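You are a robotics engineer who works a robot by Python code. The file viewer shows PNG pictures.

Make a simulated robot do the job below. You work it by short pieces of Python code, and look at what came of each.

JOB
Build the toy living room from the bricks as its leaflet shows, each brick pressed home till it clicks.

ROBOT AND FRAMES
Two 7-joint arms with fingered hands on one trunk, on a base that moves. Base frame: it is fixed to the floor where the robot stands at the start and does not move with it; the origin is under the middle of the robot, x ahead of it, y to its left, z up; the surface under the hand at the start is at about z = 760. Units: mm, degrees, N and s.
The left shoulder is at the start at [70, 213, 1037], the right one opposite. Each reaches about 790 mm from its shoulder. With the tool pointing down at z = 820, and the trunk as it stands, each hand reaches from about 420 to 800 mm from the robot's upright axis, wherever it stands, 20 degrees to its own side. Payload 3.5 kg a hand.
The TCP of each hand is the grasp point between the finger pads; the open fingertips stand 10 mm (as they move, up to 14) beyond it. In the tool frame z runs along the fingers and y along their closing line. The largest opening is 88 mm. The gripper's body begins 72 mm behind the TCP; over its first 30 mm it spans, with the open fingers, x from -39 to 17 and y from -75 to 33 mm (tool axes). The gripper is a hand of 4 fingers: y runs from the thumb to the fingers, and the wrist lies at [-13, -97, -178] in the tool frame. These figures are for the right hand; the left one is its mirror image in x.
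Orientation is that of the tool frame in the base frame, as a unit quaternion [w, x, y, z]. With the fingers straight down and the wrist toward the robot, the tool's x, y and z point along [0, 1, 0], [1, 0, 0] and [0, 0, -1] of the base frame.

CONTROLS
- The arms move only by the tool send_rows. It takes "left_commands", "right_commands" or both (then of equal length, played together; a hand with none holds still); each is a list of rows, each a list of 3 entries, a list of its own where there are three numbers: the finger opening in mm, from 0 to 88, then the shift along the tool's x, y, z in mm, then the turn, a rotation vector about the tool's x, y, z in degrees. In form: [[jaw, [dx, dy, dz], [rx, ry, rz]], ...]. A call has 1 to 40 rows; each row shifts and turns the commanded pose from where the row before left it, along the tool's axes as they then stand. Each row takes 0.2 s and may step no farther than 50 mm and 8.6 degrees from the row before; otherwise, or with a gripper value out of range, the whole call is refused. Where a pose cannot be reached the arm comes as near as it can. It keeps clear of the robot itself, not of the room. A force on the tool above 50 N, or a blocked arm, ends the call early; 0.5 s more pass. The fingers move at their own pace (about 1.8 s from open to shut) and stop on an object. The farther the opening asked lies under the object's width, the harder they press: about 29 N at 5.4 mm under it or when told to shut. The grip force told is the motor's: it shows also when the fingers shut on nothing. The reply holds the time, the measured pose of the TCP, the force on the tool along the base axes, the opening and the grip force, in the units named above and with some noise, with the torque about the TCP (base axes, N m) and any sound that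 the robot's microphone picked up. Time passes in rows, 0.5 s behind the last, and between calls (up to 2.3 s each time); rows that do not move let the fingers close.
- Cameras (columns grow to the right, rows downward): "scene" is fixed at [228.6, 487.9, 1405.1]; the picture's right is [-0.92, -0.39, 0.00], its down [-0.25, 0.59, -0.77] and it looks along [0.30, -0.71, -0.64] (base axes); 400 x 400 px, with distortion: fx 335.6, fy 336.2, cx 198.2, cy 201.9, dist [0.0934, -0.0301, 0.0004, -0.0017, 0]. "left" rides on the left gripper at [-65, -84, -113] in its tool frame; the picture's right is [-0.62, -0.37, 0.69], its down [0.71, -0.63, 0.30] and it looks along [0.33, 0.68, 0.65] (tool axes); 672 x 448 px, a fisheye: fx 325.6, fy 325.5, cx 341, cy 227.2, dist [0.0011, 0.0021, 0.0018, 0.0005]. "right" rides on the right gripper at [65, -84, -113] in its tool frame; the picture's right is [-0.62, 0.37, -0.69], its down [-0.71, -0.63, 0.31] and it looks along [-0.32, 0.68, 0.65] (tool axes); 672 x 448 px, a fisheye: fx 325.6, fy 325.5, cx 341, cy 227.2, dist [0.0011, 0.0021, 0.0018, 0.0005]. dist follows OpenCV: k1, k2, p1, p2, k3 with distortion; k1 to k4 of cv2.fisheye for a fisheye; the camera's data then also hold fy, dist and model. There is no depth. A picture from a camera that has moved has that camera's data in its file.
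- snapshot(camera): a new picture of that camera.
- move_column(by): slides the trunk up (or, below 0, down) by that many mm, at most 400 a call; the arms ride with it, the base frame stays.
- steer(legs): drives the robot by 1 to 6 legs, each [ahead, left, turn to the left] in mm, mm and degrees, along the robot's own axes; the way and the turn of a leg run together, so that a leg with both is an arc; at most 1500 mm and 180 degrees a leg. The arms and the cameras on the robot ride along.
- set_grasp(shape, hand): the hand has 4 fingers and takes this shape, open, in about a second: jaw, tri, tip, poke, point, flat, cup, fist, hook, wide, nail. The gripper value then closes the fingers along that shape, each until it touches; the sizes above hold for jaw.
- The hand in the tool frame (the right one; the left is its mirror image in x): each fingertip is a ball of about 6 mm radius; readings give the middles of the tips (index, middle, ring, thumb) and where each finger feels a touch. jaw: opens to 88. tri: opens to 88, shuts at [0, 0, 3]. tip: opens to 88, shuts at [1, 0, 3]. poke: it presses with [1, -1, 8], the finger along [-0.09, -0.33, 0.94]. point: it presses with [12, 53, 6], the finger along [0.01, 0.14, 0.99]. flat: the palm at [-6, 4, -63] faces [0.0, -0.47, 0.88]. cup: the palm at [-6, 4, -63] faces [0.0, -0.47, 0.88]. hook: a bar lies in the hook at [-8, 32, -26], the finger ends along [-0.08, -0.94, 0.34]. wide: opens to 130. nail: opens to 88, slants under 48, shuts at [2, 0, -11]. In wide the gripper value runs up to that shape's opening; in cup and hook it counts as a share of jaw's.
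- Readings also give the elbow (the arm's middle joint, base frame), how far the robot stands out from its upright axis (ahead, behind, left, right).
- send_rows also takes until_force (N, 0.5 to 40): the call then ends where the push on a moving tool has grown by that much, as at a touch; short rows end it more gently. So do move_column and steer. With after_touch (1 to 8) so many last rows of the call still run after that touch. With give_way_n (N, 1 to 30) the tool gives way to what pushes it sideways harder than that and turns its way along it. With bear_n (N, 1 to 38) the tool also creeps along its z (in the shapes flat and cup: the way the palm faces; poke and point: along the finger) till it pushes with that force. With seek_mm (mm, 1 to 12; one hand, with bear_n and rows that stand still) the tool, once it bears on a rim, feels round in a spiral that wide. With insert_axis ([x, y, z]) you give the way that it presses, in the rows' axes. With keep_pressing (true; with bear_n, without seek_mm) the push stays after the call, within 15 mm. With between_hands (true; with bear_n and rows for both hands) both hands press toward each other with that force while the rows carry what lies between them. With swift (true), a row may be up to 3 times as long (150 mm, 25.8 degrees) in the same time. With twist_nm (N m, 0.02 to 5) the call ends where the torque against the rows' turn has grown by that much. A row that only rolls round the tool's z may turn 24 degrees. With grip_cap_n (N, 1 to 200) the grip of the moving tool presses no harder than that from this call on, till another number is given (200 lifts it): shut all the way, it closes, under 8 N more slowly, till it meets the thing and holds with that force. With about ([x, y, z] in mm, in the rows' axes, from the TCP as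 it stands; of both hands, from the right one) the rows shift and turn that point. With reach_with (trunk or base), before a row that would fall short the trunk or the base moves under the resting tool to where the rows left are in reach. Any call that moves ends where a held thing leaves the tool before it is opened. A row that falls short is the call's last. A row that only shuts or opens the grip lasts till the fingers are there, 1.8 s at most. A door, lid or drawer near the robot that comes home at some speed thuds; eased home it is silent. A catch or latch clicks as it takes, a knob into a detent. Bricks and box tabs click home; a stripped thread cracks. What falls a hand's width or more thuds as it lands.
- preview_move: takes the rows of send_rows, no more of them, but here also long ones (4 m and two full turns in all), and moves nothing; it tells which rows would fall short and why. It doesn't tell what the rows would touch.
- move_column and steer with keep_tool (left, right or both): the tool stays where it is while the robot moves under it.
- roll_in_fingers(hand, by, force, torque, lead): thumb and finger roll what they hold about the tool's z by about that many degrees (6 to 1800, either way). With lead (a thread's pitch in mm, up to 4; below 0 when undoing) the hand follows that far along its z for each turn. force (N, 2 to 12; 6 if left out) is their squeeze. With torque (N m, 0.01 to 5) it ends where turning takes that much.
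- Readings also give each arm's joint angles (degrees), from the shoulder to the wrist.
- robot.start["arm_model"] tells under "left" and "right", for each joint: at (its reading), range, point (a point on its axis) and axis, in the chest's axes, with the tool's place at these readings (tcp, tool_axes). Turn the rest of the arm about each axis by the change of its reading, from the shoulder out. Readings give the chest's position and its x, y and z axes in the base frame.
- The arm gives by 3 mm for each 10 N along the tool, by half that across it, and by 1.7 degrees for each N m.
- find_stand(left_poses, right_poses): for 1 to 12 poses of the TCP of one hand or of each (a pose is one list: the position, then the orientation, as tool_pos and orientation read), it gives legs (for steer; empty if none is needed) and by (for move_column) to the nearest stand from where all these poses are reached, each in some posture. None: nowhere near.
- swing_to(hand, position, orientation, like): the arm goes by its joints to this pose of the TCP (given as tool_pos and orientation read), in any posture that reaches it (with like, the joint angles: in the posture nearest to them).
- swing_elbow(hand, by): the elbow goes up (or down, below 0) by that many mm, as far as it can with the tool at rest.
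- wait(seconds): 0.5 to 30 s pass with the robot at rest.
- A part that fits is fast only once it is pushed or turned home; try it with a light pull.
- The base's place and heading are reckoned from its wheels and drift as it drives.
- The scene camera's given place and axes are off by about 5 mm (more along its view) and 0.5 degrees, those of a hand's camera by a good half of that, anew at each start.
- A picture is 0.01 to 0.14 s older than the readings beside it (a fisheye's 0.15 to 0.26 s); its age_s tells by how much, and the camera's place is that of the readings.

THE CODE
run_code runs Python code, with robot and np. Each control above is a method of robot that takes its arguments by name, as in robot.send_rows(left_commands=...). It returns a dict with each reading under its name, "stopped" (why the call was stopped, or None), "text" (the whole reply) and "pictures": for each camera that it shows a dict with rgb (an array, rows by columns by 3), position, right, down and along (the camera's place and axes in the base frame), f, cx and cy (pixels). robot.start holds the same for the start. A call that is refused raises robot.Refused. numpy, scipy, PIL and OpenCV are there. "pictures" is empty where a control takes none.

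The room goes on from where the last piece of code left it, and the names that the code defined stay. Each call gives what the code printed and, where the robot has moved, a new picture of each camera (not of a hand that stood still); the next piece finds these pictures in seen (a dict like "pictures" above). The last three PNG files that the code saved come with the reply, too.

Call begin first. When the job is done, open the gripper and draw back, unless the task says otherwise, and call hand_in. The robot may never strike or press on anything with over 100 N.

Request:
begin()

```text
The code runs in /workdir/runs/start0.
time_s: 0.0
left_tool_pos: [550.1, 110.7, 1071.6]
left_orientation: [0.0, 0.707, 0.707, -0.001]
left_contact_force: [0.6, -0.8, 0.7]
left_moment: [-0.02, 0.01, -0.03]
left_grip_width: 87.7
left_grasp_force: 0.0
left_shape: jaw
left_fingertips: [[-4.8, 49.1, 2.5], [8.7, 49.5, 3.1], [23.3, 49.7, -0.4], [-0.1, -50.3, 0.7]]
left_joint angles: [164.6, -1.1, 18.8, 92.8, 17.3, -34.8, 2.5]
left_elbow: [174.4, 197.8, 1314.2]
right_tool_pos: [447.0, -372.0, 1010.2]
right_orientation: [0.0, 0.707, 0.707, -0.001]
right_contact_force: [-0.3, 0.5, -0.6]
right_moment: [-0.01, 0.02, 0.0]
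right_grip_width: 87.6
right_grasp_force: 0.0
right_shape: jaw
right_fingertips: [[4.5, 49.0, 2.5], [-9.6, 50.2, 3.5], [-23.5, 49.8, -0.8], [1.0, -49.7, 0.6]]
right_joint angles: [169.9, 0.2, -42.2, 115.4, -32.0, -22.3, -18.3]
right_elbow: [144.3, -230.5, 1323.1]
trunk travel left (down, up): [-600.0, 240.0]
robot x, y, heading: [1.6, 0.5, -0.2]
stands out: [615.0, 265.0, 268.0, 430.0]
chest position: [2.3, -1.1, 1035.9]
chest axes: [[1.0, 0.0, -0.0025], [0.0, 1.0, 0.0007], [0.0025, -0.0007, 1.0]]
at 0 s; pictures: scene, right, left
```

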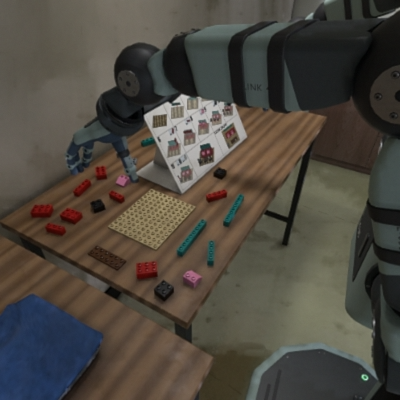

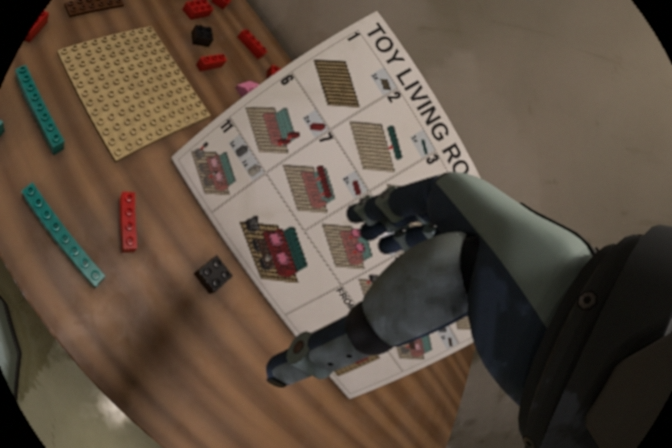

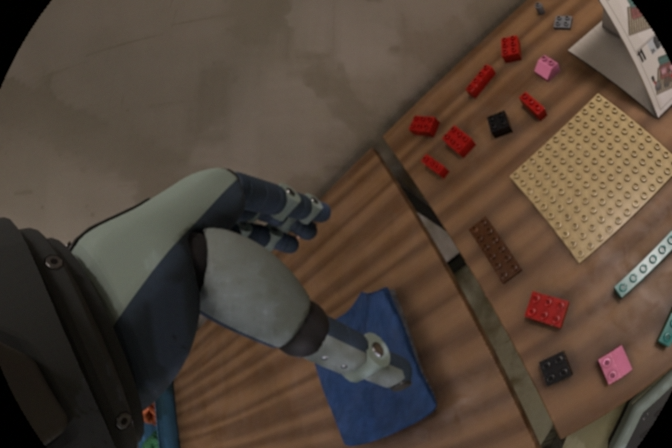

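```python
import os, cv2, json
from PIL import Image
print(os.getcwd(), os.listdir('.'))
s=robot.start
for k,v in s.items():
    if k not in('pictures','text'): print(k, v)
for c,p in s['pictures'].items():
    print(c,{k:v for k,v in p.items() if k!='rgb'})
def save(img,name,sc=1):
    im=Image.fromarray(img)
    if sc!=1: im=im.resize((int(im.width*sc),int(im.height*sc)),Image.BICUBIC)
    im.save(name)
save(s['pictures']['scene']['rgb'],'a.png',3)
save(s['pictures']['right']['rgb'],'b.png',2.2)
save(s['pictures']['left']['rgb'],'c.png',2.2)
```

```text
/workdir/runs/start0 ['now.json', '.link', '.new', '.mark', '.shown', 'printed.txt', 'pics']
stopped None
time_s 0.0
left_tool_pos [550.1, 110.7, 1071.6]
left_orientation [0.0, 0.707, 0.707, -0.001]
left_contact_force [0.6, -0.8, 0.7]
left_moment [-0.02, 0.01, -0.03]
left_grip_width 87.7
left_grasp_force 0.0
left_shape jaw
left_fingertips [[-4.8, 49.1, 2.5], [8.7, 49.5, 3.1], [23.3, 49.7, -0.4], [-0.1, -50.3, 0.7]]
left_joint angles [164.6, -1.1, 18.8, 92.8, 17.3, -34.8, 2.5]
left_elbow [174.4, 197.8, 1314.2]
right_tool_pos [447.0, -372.0, 1010.2]
right_orientation [0.0, 0.707, 0.707, -0.001]
right_contact_force [-0.3, 0.5, -0.6]
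right_moment [-0.01, 0.02, 0.0]
right_grip_width 87.6
right_grasp_force 0.0
right_shape jaw
right_fingertips [[4.5, 49.0, 2.5], [-9.6, 50.2, 3.5], [-23.5, 49.8, -0.8], [1.0, -49.7, 0.6]]
right_joint angles [169.9, 0.2, -42.2, 115.4, -32.0, -22.3, -18.3]
right_elbow [144.3, -230.5, 1323.1]
trunk travel left (down, up) [-600.0, 240.0]
robot x, y, heading [1.6, 0.5, -0.2]
stands out [615.0, 265.0, 268.0, 430.0]
chest position [2.3, -1.1, 1035.9]
chest axes [[1.0, 0.0, -0.0025], [0.0, 1.0, 0.0007], [0.0025, -0.0007, 1.0]]
arm_model {'left': {'at': [164.56, -1.13, 18.84, 92.82, 17.35, -34.78, 2.49], 'range': [[-66.0, 170.0], [-23.0, 147.0], [-147.0, 147.0], [2.0, 144.0], [-84.0, 84.0], [-115.0, 115.0], [-172.0, 172.0]], 'point': [[67.5, 146.2, 0.2], [67.5, 213.6, 0.2], [90.8, 212.0, 85.5], [171.6, 198.7, 277.4], [379.4, 126.4, 237.8], [448.1, 124.6, 215.4], [481.4, 124.6, 171.6]], 'axis': [[0.0, -1.0, 0.0007], [-0.9646, 0.0002, 0.2638], [-0.2638, 0.0191, -0.9644], [0.3164, 0.9462, -0.0678], [0.3082, -0.035, 0.9507], [-0.0344, -0.9991, -0.0256], [-0.6049, 0.0005, 0.7963]], 'slides': [False, False, False, False, False, False, False], 'tcp': [545.7, 111.9, 38.0], 'tool_axes': [[-0.0001, 1.0, -0.0007], [1.0, 0.0001, 0.0039], [0.0039, -0.0007, -1.0]]}, 'right': {'at': [169.87, 0.19, -42.15, 115.39, -32.05, -22.33, -18.33], 'range': [[-66.0, 170.0], [-23.0, 147.0], [-147.0, 147.0], [2.0, 144.0], [-84.0, 84.0], [-115.0, 115.0], [-172.0, 172.0]], 'point': [[67.5, -144.6, 0.4], [67.5, -212.1, 0.5], [82.8, -212.4, 87.7], [139.8, -232.3, 287.3], [282.9, -374.8, 191.8], [344.2, -383.5, 154.3], [377.4, -383.5, 110.5]], 'axis': [[0.0, -1.0, 0.0007], [0.9848, -0.0001, -0.1735], [0.1735, -0.0025, 0.9848], [0.6614, 0.7412, -0.1146], [-0.4696, 0.2901, -0.8339], [-0.2503, -0.9495, -0.1893], [0.6048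, -0.0006, -0.7964]], 'slides': [False, False, False, False, False, False, False], 'tcp': [441.7, -371.0, -23.2], 'tool_axes': [[-0.0002, 1.0, -0.0009], [1.0, 0.0002, 0.0037], [0.0037, -0.0009, -1.0]]}}
scene {'position': array([ 228.6,  487.9, 1405.1]), 'right': array([-0.9195, -0.3931,  0.    ]), 'down': array([-0.2513,  0.5879, -0.7689]), 'along': array([ 0.3023, -0.707 , -0.6394]), 'f': 335.6, 'cx': 198.2, 'cy': 201.9, 'fy': 336.2, 'dist': array([ 0.0934, -0.0301,  0.0004, -0.0017,  0.    ]), 'model': 'radial', 'age_s': 0.062}
right {'position': array([ 363.9, -305.5, 1122.7]), 'right': array([ 0.3706, -0.62  ,  0.6916]), 'down': array([-0.6297, -0.7151, -0.3036]), 'along': array([ 0.6828, -0.323 , -0.6554]), 'f': 325.6, 'cx': 341.0, 'cy': 227.2, 'fy': 325.5, 'dist': array([0.0011, 0.0021, 0.0018, 0.0005]), 'model': 'fisheye', 'age_s': 0.198}
left {'position': array([ 466.5,   45.9, 1186.1]), 'right': array([-0.3704, -0.6188, -0.6928]), 'down': array([-0.6301,  0.7154, -0.3021]), 'along': array([ 0.6824,  0.3246, -0.6549]), 'f': 325.6, 'cx': 341.0, 'cy': 227.2, 'fy': 325.5, 'dist': array([0.0011, 0.0021, 0.0018, 0.0005]), 'model': 'fisheye', 'age_s': 0.186}
at 0 s; pictures: a.png, b.png, c.png
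```

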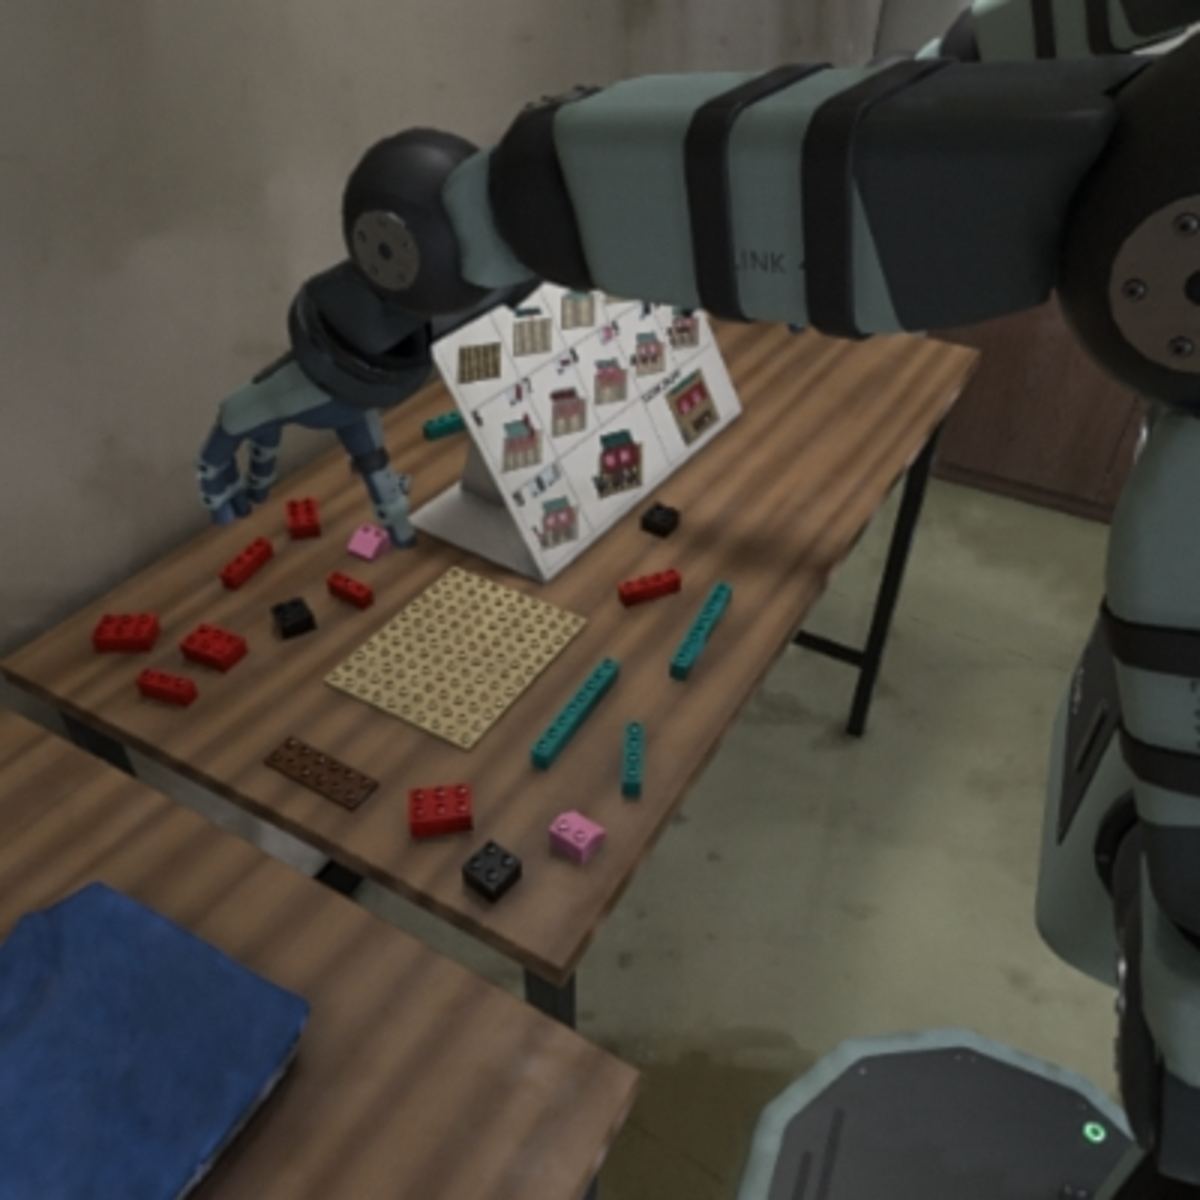

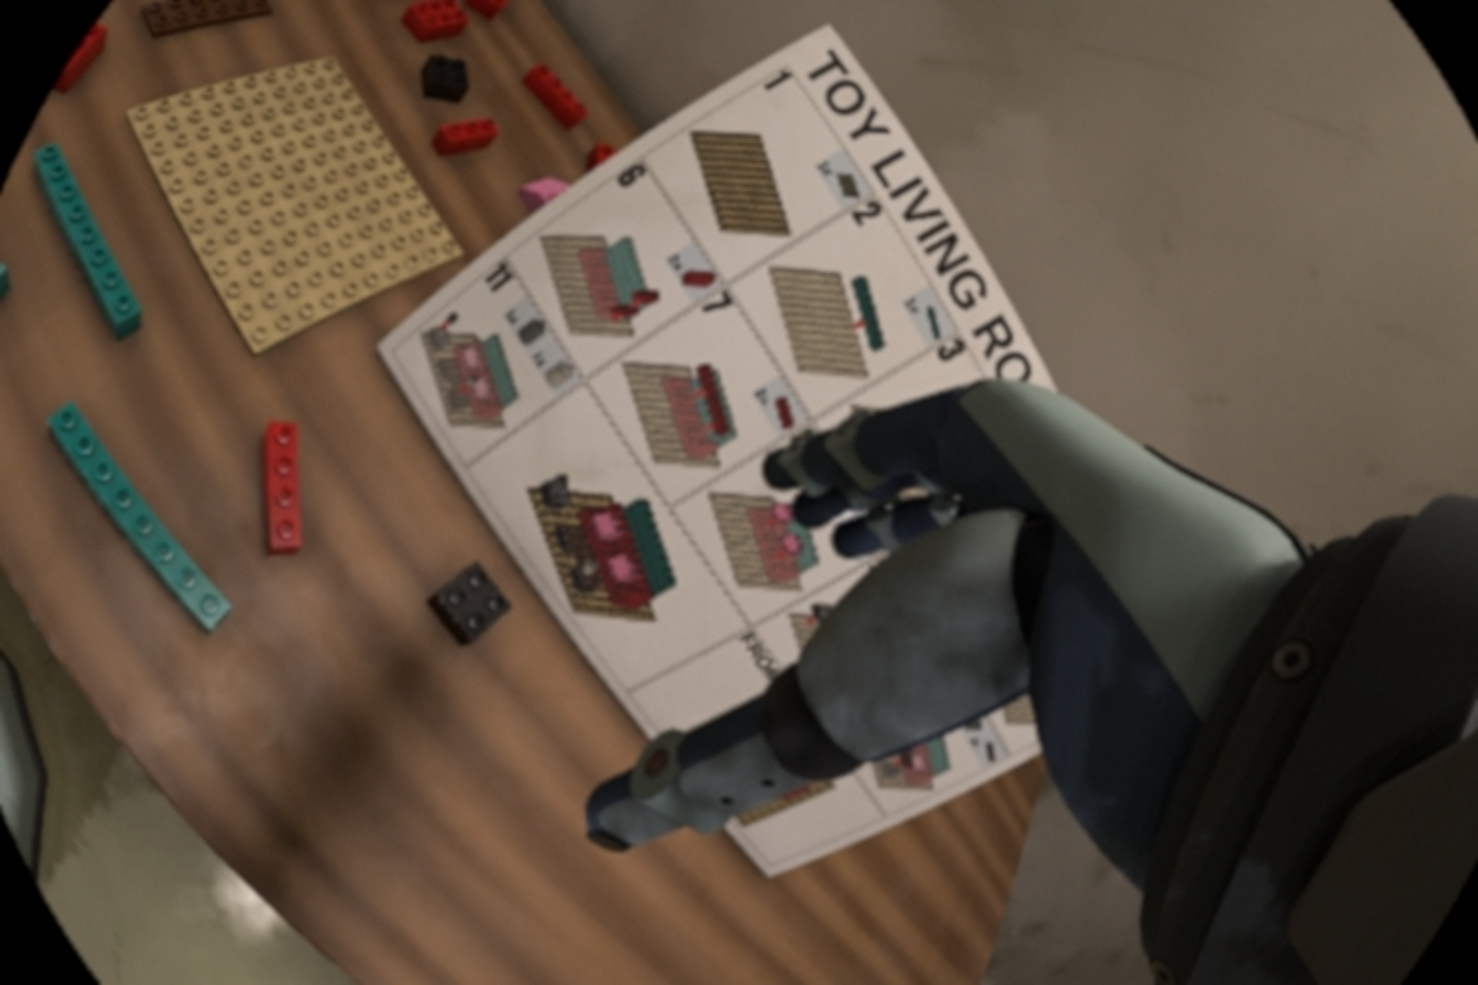

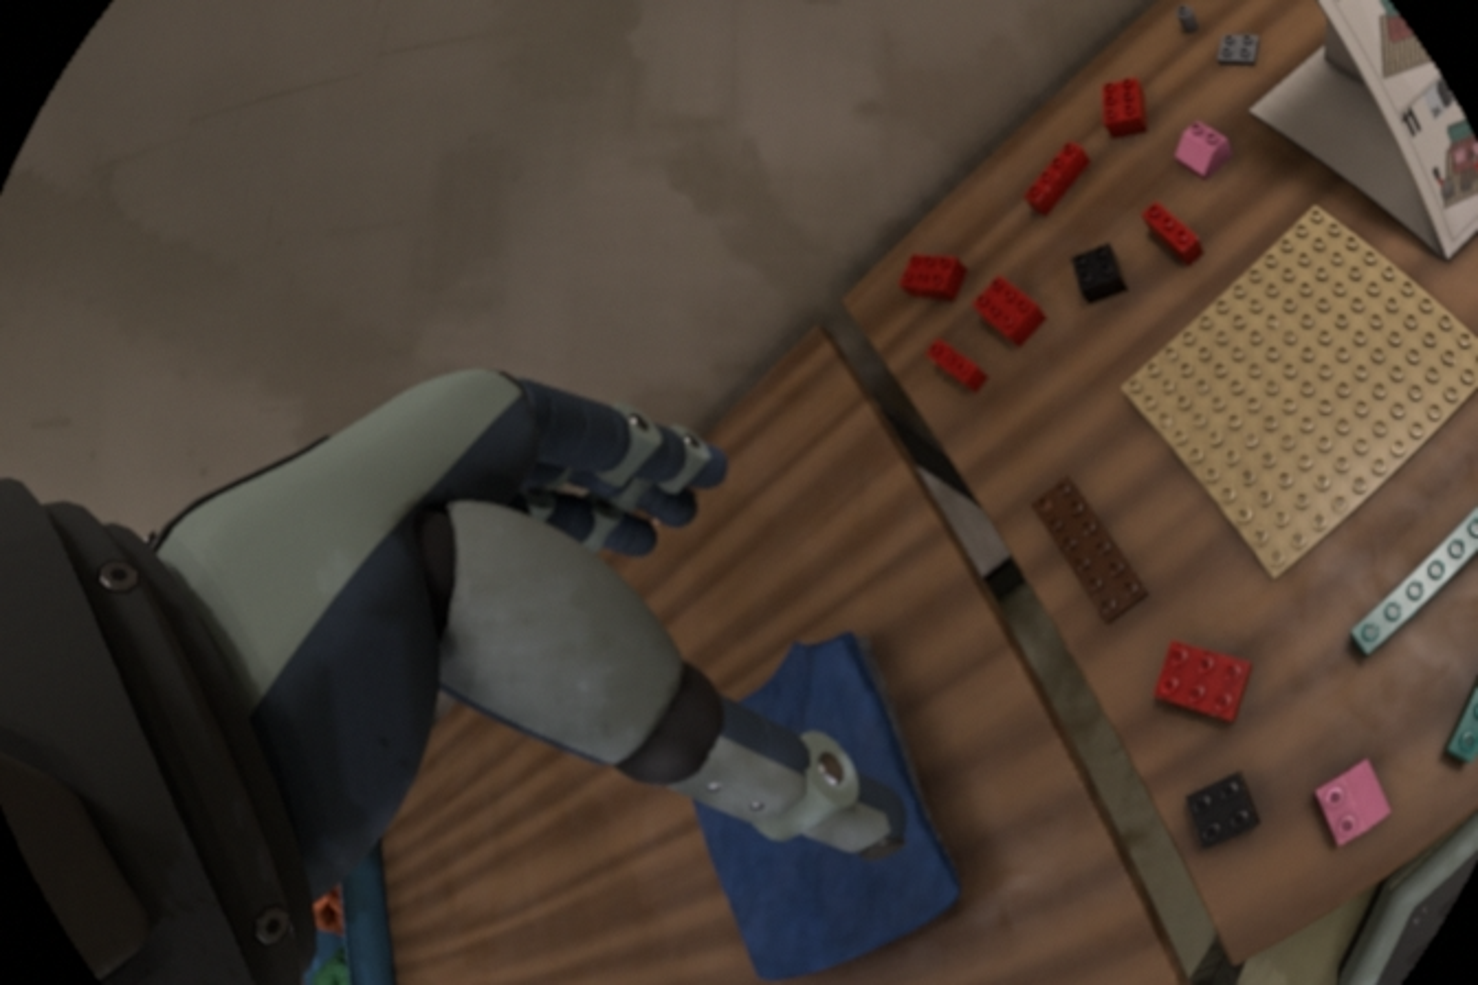

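```python
import time
print(os.listdir('pics'))
lib=r'''
import numpy as np, cv2
from PIL import Image, ImageDraw
from scipy.spatial.transform import Rotation as Rot
def save(img,name,sc=1):
    im=Image.fromarray(np.ascontiguousarray(img))
    if sc!=1: im=im.resize((int(im.width*sc),int(im.height*sc)),Image.BICUBIC)
    im.save(name)
def camR(p): return np.array([p['right'],p['down'],p['along']],float)
def proj(p,P):
    P=np.asarray(P,float); sh=P.shape[:-1]
    c=(P.reshape(-1,3)-p['position'])@camR(p).T
    d=p['dist']
    if p['model']=='fisheye':
        r=np.hypot(c[:,0],c[:,1])+1e-12; th=np.arctan2(r,c[:,2])
        td=th*(1+d[0]*th**2+d[1]*th**4+d[2]*th**6+d[3]*th**8)
        x=c[:,0]/r*td; y=c[:,1]/r*td
    else:
        z=np.maximum(c[:,2],1e-3)
        a=c[:,0]/z;b=c[:,1]/z;r2=a*a+b*b
        k=1+d[0]*r2+d[1]*r2*r2+d[4]*r2**3
        k=np.where(r2>1.5,10,k)
        x=a*k+2*d[2]*a*b+d[3]*(r2+2*a*a); y=b*k+d[2]*(r2+2*b*b)+2*d[3]*a*b
    return np.stack([p['f']*x+p['cx'],p['fy']*y+p['cy']],-1).reshape(sh+(2,))
def ray(p,uv):
    uv=np.asarray(uv,float); sh=uv.shape[:-1]; uv=uv.reshape(-1,2)
    x=(uv[:,0]-p['cx'])/p['f'];y=(uv[:,1]-p['cy'])/p['fy'];d=p['dist']
    if p['model']=='fisheye':
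        td=np.hypot(x,y)+1e-12; th=td.copy()
        for i in range(10): th=td/(1+d[0]*th**2+d[1]*th**4+d[2]*th**6+d[3]*th**8)
        c=np.stack([x/td*np.sin(th),y/td*np.sin(th),np.cos(th)],-1)
    else:
        a=x.copy();b=y.copy()
        for i in range(20):
            r2=a*a+b*b;k=1+d[0]*r2+d[1]*r2*r2+d[4]*r2**3
            a=(x-(2*d[2]*a*b+d[3]*(r2+2*a*a)))/k; b=(y-(d[2]*(r2+2*b*b)+2*d[3]*a*b))/k
        c=np.stack([a,b,np.ones_like(a)],-1); c/=np.linalg.norm(c,axis=1,keepdims=True)
    return (c@camR(p)).reshape(sh+(3,))
def onz(p,uv,z):
    r=ray(p,uv); t=(z-p['position'][2])/r[...,2]
    return p['position']+r*t[...,None]
def tri(obs):
    A=np.zeros((3,3));b=np.zeros(3)
    for p,uv in obs:
        r=ray(p,uv);M=np.eye(3)-np.outer(r,r);A+=M;b+=M@p['position']
    X=np.linalg.solve(A,b)
    return X,[np.round(proj(p,X)-np.array(uv),1) for p,uv in obs]
def planeview(p,O,U,V,w,h,s,interp=cv2.INTER_CUBIC):
    # pixel (i,j) -> O+U*(i/s)+V*(j/s)
    i,j=np.meshgrid(np.arange(int(w*s)),np.arange(int(h*s)))
    P=np.array(O,float)+i[...,None]/s*np.array(U,float)+j[...,None]/s*np.array(V,float)
    uv=proj(p,P).astype(np.float32)
    return cv2.remap(p['rgb'],uv[...,0],uv[...,1],interp)
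def top(p,x0,x1,y0,y1,z,s=2,grid=50,gain=1):
    # up = +x, left = +y
    im=planeview(p,[x1,y1,z],[0,-1,0],[-1,0,0],y1-y0,x1-x0,s)
    if gain!=1: im=(255*(im/255.)**(1/gain)).astype(np.uint8)
    if grid:
        im=im.copy()
        for x in range(int(np.ceil(x0/grid)*grid),int(x1)+1,grid):
            j=int((x1-x)*s); cv2.line(im,(0,j),(12,j),(255,255,0),1); cv2.putText(im,str(x),(14,j+4),0,0.4,(255,255,0),1)
            for y in range(int(np.ceil(y0/grid)*grid),int(y1)+1,grid):
                cv2.drawMarker(im,(int((y1-y)*s),j),(255,255,0),0,5,1)
        for y in range(int(np.ceil(y0/grid)*grid),int(y1)+1,grid):
            i=int((y1-y)*s); cv2.putText(im,str(y),(i-12,12),0,0.4,(255,255,0),1)
    return im
def q2R(q): return Rot.from_quat([q[1],q[2],q[3],q[0]]).as_matrix()
def R2q(R):
    q=Rot.from_matrix(R).as_quat(); return [float(q[3]),float(q[0]),float(q[1]),float(q[2])]
'''
open('lib.py','w').write(lib); exec(lib)
P0=robot.start['pictures']
print(tri([(P0['scene'],(328/3,684/3)),(P0['left'],(1122/2.2,387/2.2)),(P0['right'],(332/2.2,59/2.2))]))
print(tri([(P0['scene'],(470/3,748/3)),(P0['left'],(1275/2.2,577/2.2)),(P0['right'],(128/2.2,110/2.2))]))
print(tri([(P0['scene'],(587/3,620/3)),(P0['right'],(257/2.2,353/2.2))]))
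print(tri([(P0['scene'],(455/3,566/3)),(P0['left'],(1316/2.2,205/2.2))]))
print('leaf')
print(tri([(P0['scene'],(545/3,582/3)),(P0['left'],(1448/2.2,258/2.2)),(P0['right'],(378/2.2,346/2.2))]))
print(tri([(P0['scene'],(742/3,411/3)),(P0['right'],(771/2.2,877/2.2))]))
print(tri([(P0['scene'],(432/3,345/3)),(P0['right'],(829/2.2,25/2.2))]))
for c,n in (('scene','a'),('left','b'),('right','c')):
    save(top(P0[c],250,900,-700,150,762,1.5),n+'.png')
```

```text
['001_scene.png', '001_right.png', '000_scene.png', '000_left.json', '001_right.json', '000_left.png', '000_scene.json', '000_right.png', '001_left.png', '001_left.json', '001_scene.json', '000_right.json']
(array([709.49280197, -22.17632297, 764.91154787]), [array([-0.5,  0.4]), array([ 1.2, -0.7]), array([-0.1, -0.4])])
(array([551.99475684,  -0.91971516, 767.62182205]), [array([-0.1,  0.8]), array([ 0.7, -2.5]), array([-1.1, -0.6])])
(array([ 526.39352334, -191.56455677,  769.53609935]), [array([0.2, 0.2]), array([ 0.6, -0.5])])
(array([ 673.98630953, -199.06995872,  785.33522263]), [array([0.4, 0.2]), array([-0.7, -0.5])])
leaf
(array([ 587.79008602, -229.08961104,  767.6024118 ]), [array([0.6, 0.8]), array([-0.7, -1.9]), array([ 0.1, -0.8])])
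(array([ 503.64457781, -627.5822002 ,  779.48514249]), [array([0. , 0.1]), array([ 0.4, -0.1])])
(array([ 710.08644909, -254.61177273, 1011.92026003]), [array([-1.3, -7.1]), array([-16.6,   5.4])])
at 0 s; pictures: a.png, b.png, c.png
```

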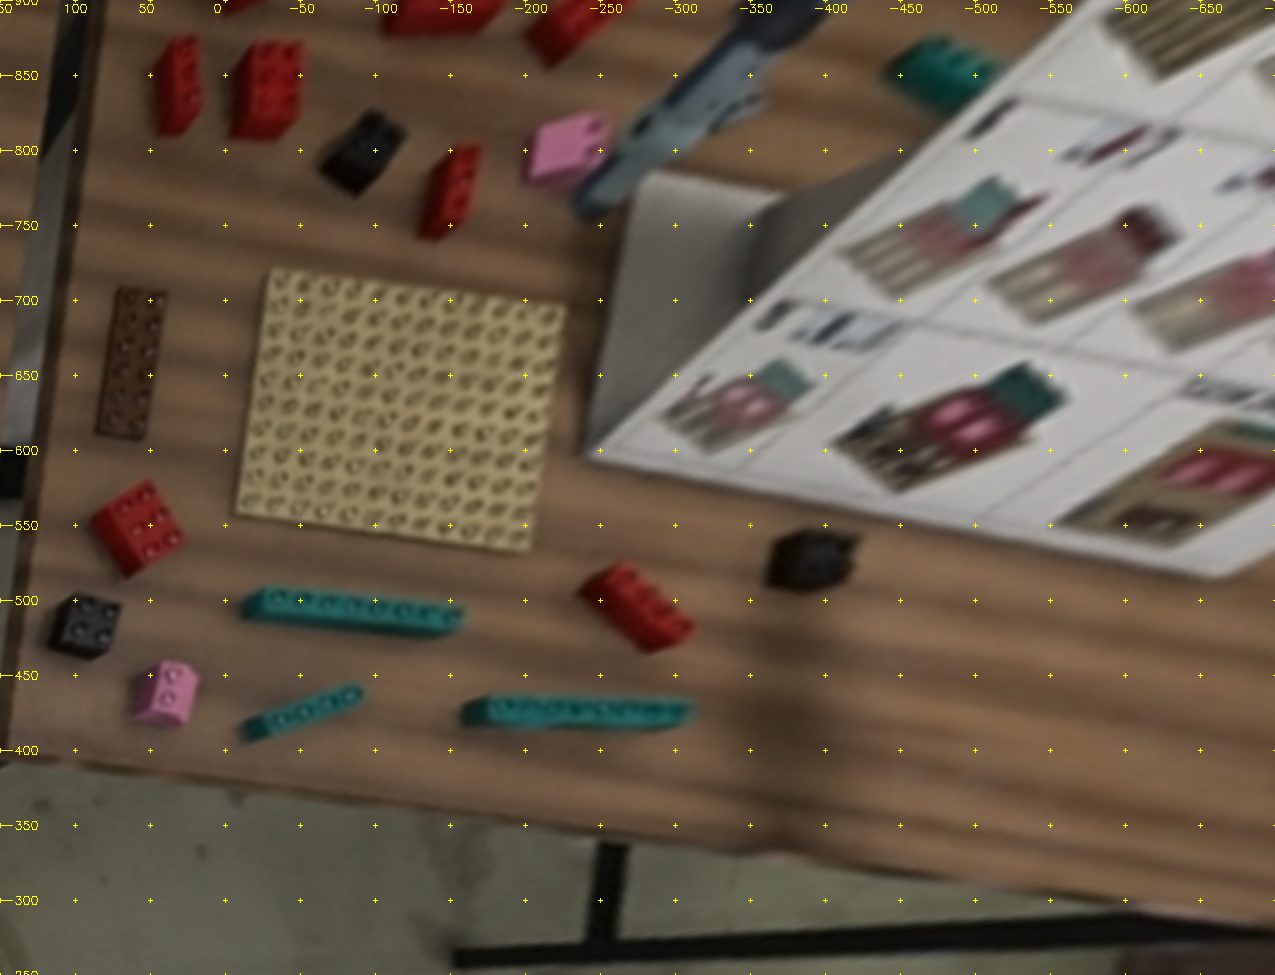

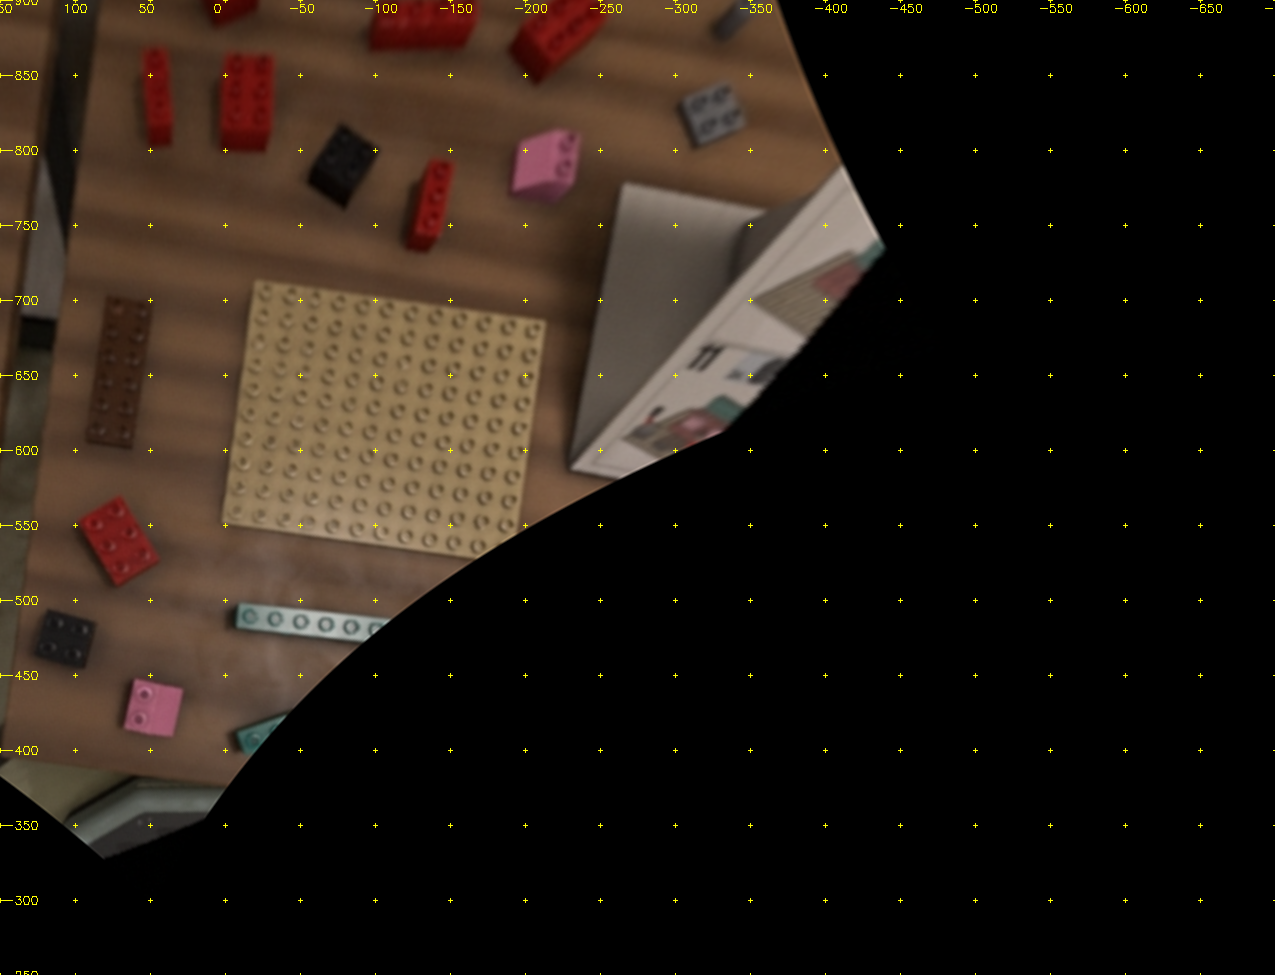

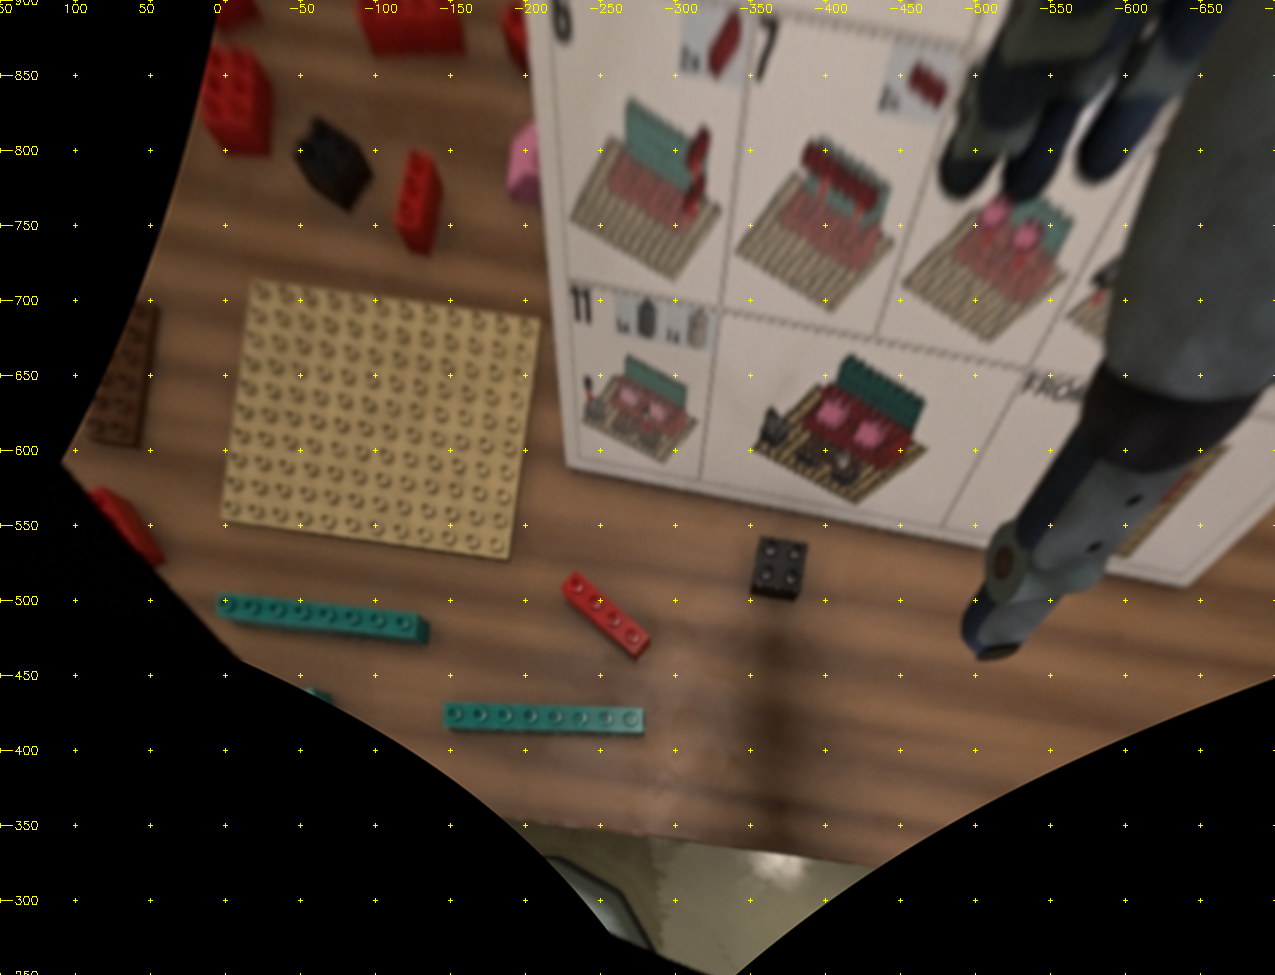

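```python
lib2=r'''
import numpy as np, pickle
S=dict(robot.start) if 'S' not in globals() else S
PICS=[] if 'PICS' not in globals() else PICS
JAW={'left':88,'right':88} if 'JAW' not in globals() else JAW
def upd(r):
    S.update({k:v for k,v in r.items() if k!='pictures'})
    return r
def pose(h):
    return np.array(S[h+'_tool_pos'],float), q2R(S[h+'_orientation'])
def brief(h,r=None):
    r=r or S
    p,R=pose(h)
    print(h,'t',r.get('time_s'),'pos',p,'F',r.get(h+'_contact_force'),'M',r.get(h+'_moment'),'w',r.get(h+'_grip_width'),'g',r.get(h+'_grasp_force'),'stop',r.get('stopped'))
    for l in r.get('text','').split('\n'):
        k=l.split(':')[0]
        if not (k.startswith('left_') or k.startswith('right_') or k in('time_s','trunk travel left (down, up)','robot x, y, heading','stands out','chest position','chest axes')) or ('touch' in k and h in k): print('   |',l)
def mkrows(p0,R0,p1,R1,jaw,step=30,astep=7,nmin=1):
    d=np.array(p1,float)-p0; rv=Rot.from_matrix(R0.T@R1).as_rotvec()
    n=int(max(nmin,np.ceil(np.linalg.norm(d)/step),np.ceil(np.degrees(np.linalg.norm(rv))/astep)))
    rows=[];R=R0.copy();dR=Rot.from_rotvec(rv/n).as_matrix()
    for i in range(n):
        rows.append([float(jaw),[float(v) for v in R.T@d/n],[float(v) for v in np.degrees(rv/n)]]);R=R@dR
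    return rows
def send(h,rows,**kw):
    r=robot.send_rows(**{h+'_commands':rows},**kw); JAW[h]=rows[-1][0]; return upd(r)
def path(h,wps,jaw=None,step=30,astep=7):
    p0,R0=pose(h); rows=[]
    if jaw is None: jaw=JAW[h]
    for p1,R1 in wps:
        if R1 is None:R1=R0
        p1=np.array(p1,float)
        rows+=mkrows(p0,R0,p1,R1,jaw,step,astep);p0,R0=p1,R1
    return rows
def go(h,p1,R1=None,jaw=None,step=30,astep=7,q=False,**kw):
    rows=path(h,[(p1,R1)],jaw,step,astep)
    if R1 is None: R1=pose(h)[1]
    for i in range(0,len(rows),40):
        r=send(h,rows[i:i+40],**kw)
        if r['stopped']: break
    p,R=pose(h)
    if not q:
        brief(h,r); print('   err',np.round(p-p1,1),np.round(np.degrees(Rot.from_matrix(R@R1.T).as_rotvec()),1),'J',S[h+'_joint angles'])
    return r
def prev(h,wps):
    r=robot.preview_move(**{h+'_commands':path(h,wps,step=50,astep=8.5)}); return r['text']
def snap(c):
    r=robot.snapshot(camera=c); upd(r); p=r['pictures'][c]; p['cam']=c
    if c!='scene': p['tool']=pose(c)
    PICS.append(p); return p
RD=np.array([[0,1,0],[1,0,0],[0,0,-1.]])
def Rz(a): return Rot.from_euler('z',a,degrees=True).as_matrix()
def Ry(a): return Rot.from_euler('y',a,degrees=True).as_matrix()
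def Rx(a): return Rot.from_euler('x',a,degrees=True).as_matrix()
def down(yaw): return Rz(yaw)@RD
np.set_printoptions(suppress=True,precision=2,linewidth=160)
'''
open('lib2.py','w').write(lib2); exec(lib2)
r=go('right',[400,-520,1060])
print(r['text']); print(r.keys(), r['pictures'].keys())
p1=snap('right'); save(p1['rgb'],'a.png',2.2)
```

```text
right t 2.4 pos [ 397.3 -519.7 1061.5] F [0.1, 0.0, 0.1] M [0.04, -0.01, -0.01] w 87.6 g 0.0 stop None
   | right joints allow a turn about the tool's z of: [180.0, -40.0]
   err [-2.7  0.3  1.5] [ 0.2  0.  -0. ] J [161.0, 13.6, -71.7, 87.6, -64.1, -34.0, -13.7]
time_s: 2.4
left_tool_pos: [549.7, 110.5, 1071.5]
left_orientation: [-0.001, 0.707, 0.707, 0.0]
left_contact_force: [-0.1, 0.8, -0.1]
left_moment: [0.0, -0.01, 0.03]
left_grip_width: 87.7
left_grasp_force: 0.1
left_shape: jaw
left_fingertips: [[-4.8, 49.1, 2.5], [8.7, 49.5, 3.1], [23.3, 49.7, -0.4], [-0.1, -50.3, 0.7]]
left_joint angles: [164.6, -1.1, 18.8, 92.9, 17.3, -34.8, 2.5]
left_elbow: [174.4, 197.8, 1314.2]
right_tool_pos: [397.3, -519.7, 1061.5]
right_orientation: [-0.001, 0.707, 0.707, 0.0]
right_contact_force: [0.1, 0.0, 0.1]
right_moment: [0.04, -0.01, -0.01]
right_grip_width: 87.6
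right_grasp_force: 0.0
right_shape: jaw
right_fingertips: [[4.5, 49.0, 2.5], [-9.6, 50.2, 3.5], [-23.5, 49.8, -0.8], [1.0, -49.7, 0.6]]
right_joint angles: [161.0, 13.6, -71.7, 87.6, -64.1, -34.0, -13.7]
right_elbow: [171.9, -309.4, 1300.1]
right joints allow a turn about the tool's z of: [180.0, -40.0]
trunk travel left (down, up): [-600.0, 240.0]
robot x, y, heading: [1.6, 0.5, -0.2]
stands out: [615.0, 265.0, 267.0, 576.0]
chest position: [2.2, -1.6, 1036.1]
chest axes: [[1.0, 0.0, -0.0023], [0.0, 1.0, 0.0012], [0.0023, -0.0012, 1.0]]
dict_keys(['stopped', 'text', 'time_s', 'left_tool_pos', 'left_orientation', 'left_contact_force', 'left_moment', 'left_grip_width', 'left_grasp_force', 'left_shape', 'left_fingertips', 'left_joint angles', 'left_elbow', 'right_tool_pos', 'right_orientation', 'right_contact_force', 'right_moment', 'right_grip_width', 'right_grasp_force', 'right_shape', 'right_fingertips', 'right_joint angles', 'right_elbow', "right joints allow a turn about the tool's z of", 'trunk travel left (down, up)', 'robot x, y, heading', 'stands out', 'chest position', 'chest axes', 'pictures']) dict_keys([])
at 2 s; pictures: scene, right, a.png
```

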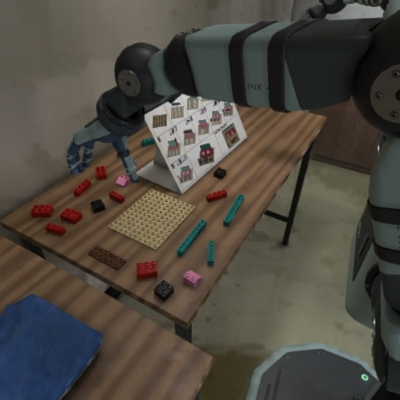

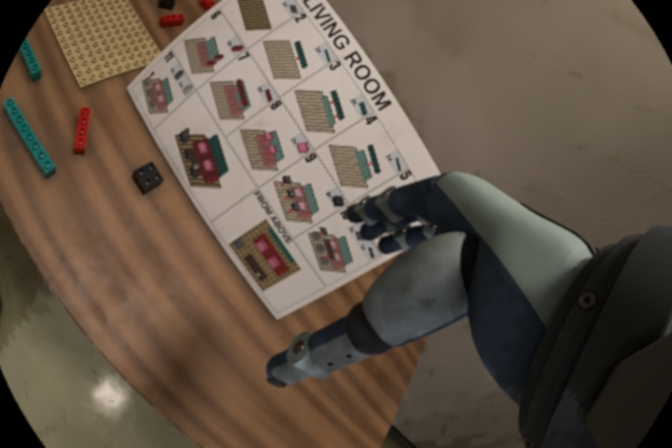

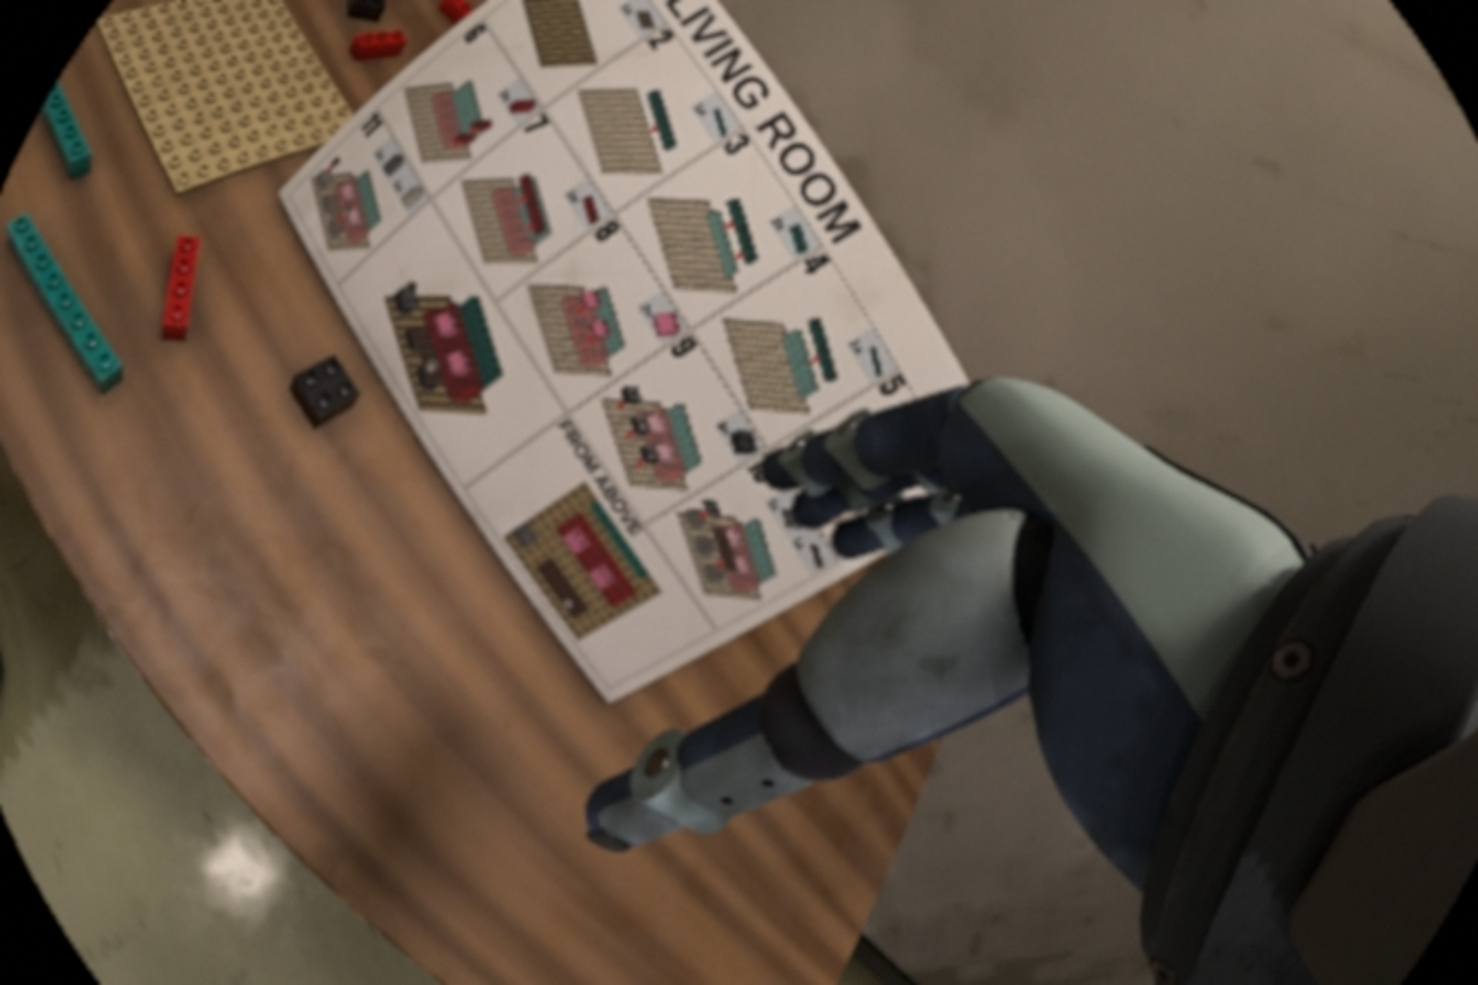

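```python
p0=P0['right']
def T(a,b): return tri([(p0,np.array(a)/2.2),(p1,np.array(b)/2.2)])
pts=[]
for n,a,b in [('BL',(378,346),(279,196)),('BR',(771,877),(611,704)),('2',(864,213),(660,40)),('3',(949,350),(735,144)),('6',(631,177),(473,33)),('7',(716,301),(536,123)),('11',(498,278),(372,126)),('x',(628,692),(467,486)),('y',(885,817),(716,629))]:
    X,e=T(a,b);print(n,X,e);pts.append(X)
pts=np.array(pts);c=pts.mean(0);u,s_,vt=np.linalg.svd(pts-c);N=vt[2]*np.sign(vt[2][2]);print(N,(pts-c)@N)
LU=np.cross([0,0,1],N);LU/=np.linalg.norm(LU); LV=np.cross(LU,N); print(LU,LV)
def onplane(p,uv,c,N):
    r=ray(p,uv);return p['position']+r*((c-p['position'])@N/(r@N))
TL=onplane(p0,np.array([829,25])/2.2,c,N);print(TL,(pts[0]-TL)@LU,(pts[0]-TL)@LV,(pts[1]-TL)@LU,(pts[1]-TL)@LV)
LO=TL
save(planeview(p1,LO-10*LU-10*LV,LU,LV,440,320,3.4),'a.png')
```

```text
BL [ 594.72 -226.78  753.49] [array([-0.6,  0.4]), array([ 0.5, -0.3])]
BR [ 511.06 -645.66  758.93] [array([-0.3,  0.1]), array([ 0.4, -0.1])]
2 [ 701.84 -346.24  986.53] [array([-0.1, -0. ]), array([0.1, 0. ])]
3 [ 684.35 -425.11  988.06] [array([-0.2, -0. ]), array([0.2, 0. ])]
6 [ 668.42 -259.77  914.1 ] [array([-0.2,  0.1]), array([ 0.2, -0.1])]
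7 [ 659.01 -336.43  911.53] [array([-0.3,  0.2]), array([ 0.3, -0.1])]
11 [ 631.27 -251.37  832.18] [array([-0.2,  0.1]), array([ 0.2, -0. ])]
x [ 546.72 -475.19  768.02] [array([ 0.3, -0.4]), array([-0.3,  0.4])]
y [ 557.66 -641.8   842.6 ] [array([-0. , -0.2]), array([0.1, 0.3])]
[-0.86  0.17  0.48] [-2.95 -0.85 -2.81 -0.68  5.77 -0.63 -0.51  2.37  0.29]
[-0.2  -0.98  0.  ] [-0.47  0.1  -0.88]
[ 736.9  -257.71 1022.95] -2.2813968973816 306.2135258646449 424.8765393029192 301.15106465577037
at 2 s; pictures: a.png
```

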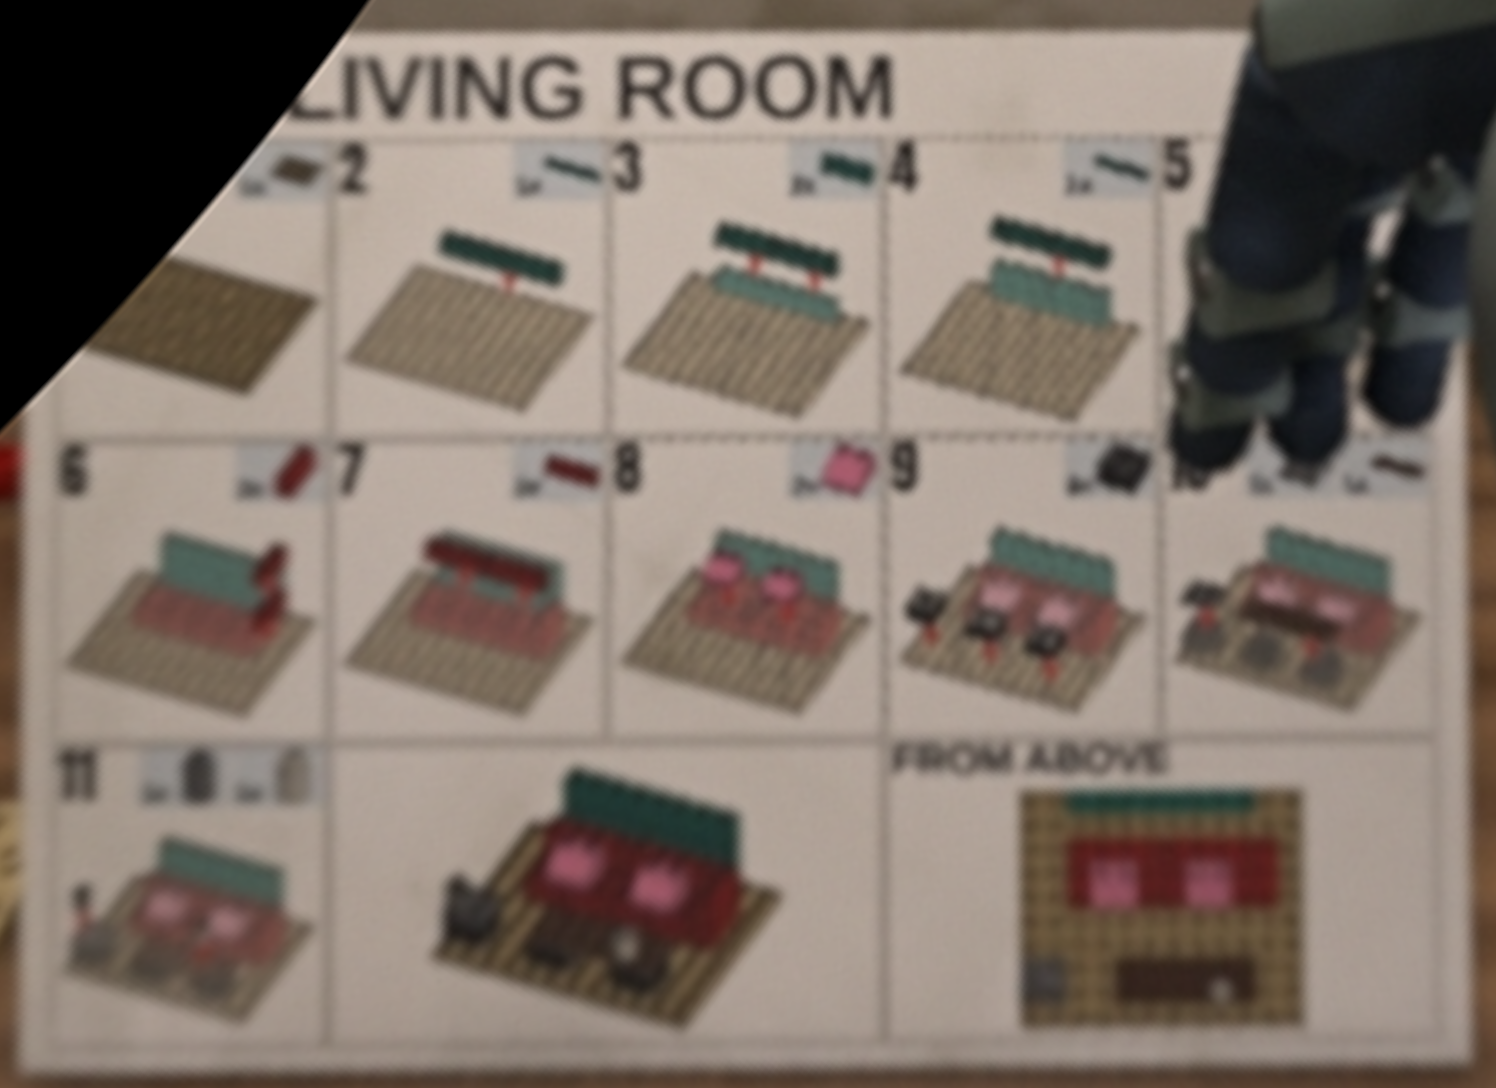

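```python
import itertools
CAMT={'right':np.array([65,-84,-113.]),'left':np.array([-65,-84,-113.])}
def leafpose(u,v,yaw,clear=35,vd=(0.3,0.6,0.74),h='right',zmin=815):
    R=down(yaw); T_=LO+u*LU+v*LV; vd=np.array(vd)/np.linalg.norm(vd); d=R@vd
    box=np.array(list(itertools.product([-39,23],[-44,35],[-109,-10])),float)
    if h=='left': box[:,0]*=-1
    for D in range(80,400,2):
        cam=T_-d*D; p=cam-R@CAMT[h]
        cl=((p+box@R.T-LO)@N).min()
        if cl>=clear and p[2]>=zmin: return p,R,D,cl
upd(robot.set_grasp(shape='fist',hand='right'))
for u,v in [(340,265),(380,80),(380,170),(210,265),(210,170),(50,265),(50,170),(130,170),(130,80),(260,80)]:
    p,R,D,cl=leafpose(u,v,-50); print(u,v,p,D,round(cl))
p,R,D,cl=leafpose(380,80,-50)
print(prev('right',[(p,R)]))
```

```text
340 265 [ 433.79 -622.2   815.79] 186 65
380 80 [ 533.32 -687.61  954.02] 154 35
380 170 [ 490.66 -679.02  875.24] 154 35
210 265 [ 459.44 -494.76  815.79] 186 65
210 170 [ 524.19 -512.36  875.24] 154 35
50 265 [ 491.   -337.9   815.79] 186 65
50 170 [ 555.75 -355.51  875.24] 154 35
130 170 [ 539.97 -433.94  875.24] 154 35
130 80 [ 582.63 -442.52  954.02] 154 35
260 80 [ 556.99 -569.97  954.02] 154 35
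every row is in reach
right fingertips at the last pose, as now bent (base frame): [[535.0, -680.0, 999.0], [525.0, -688.0, 1001.0], [513.0, -694.0, 1003.0], [560.0, -690.0, 972.0]]
at 4 s; pictures: scene, right
```

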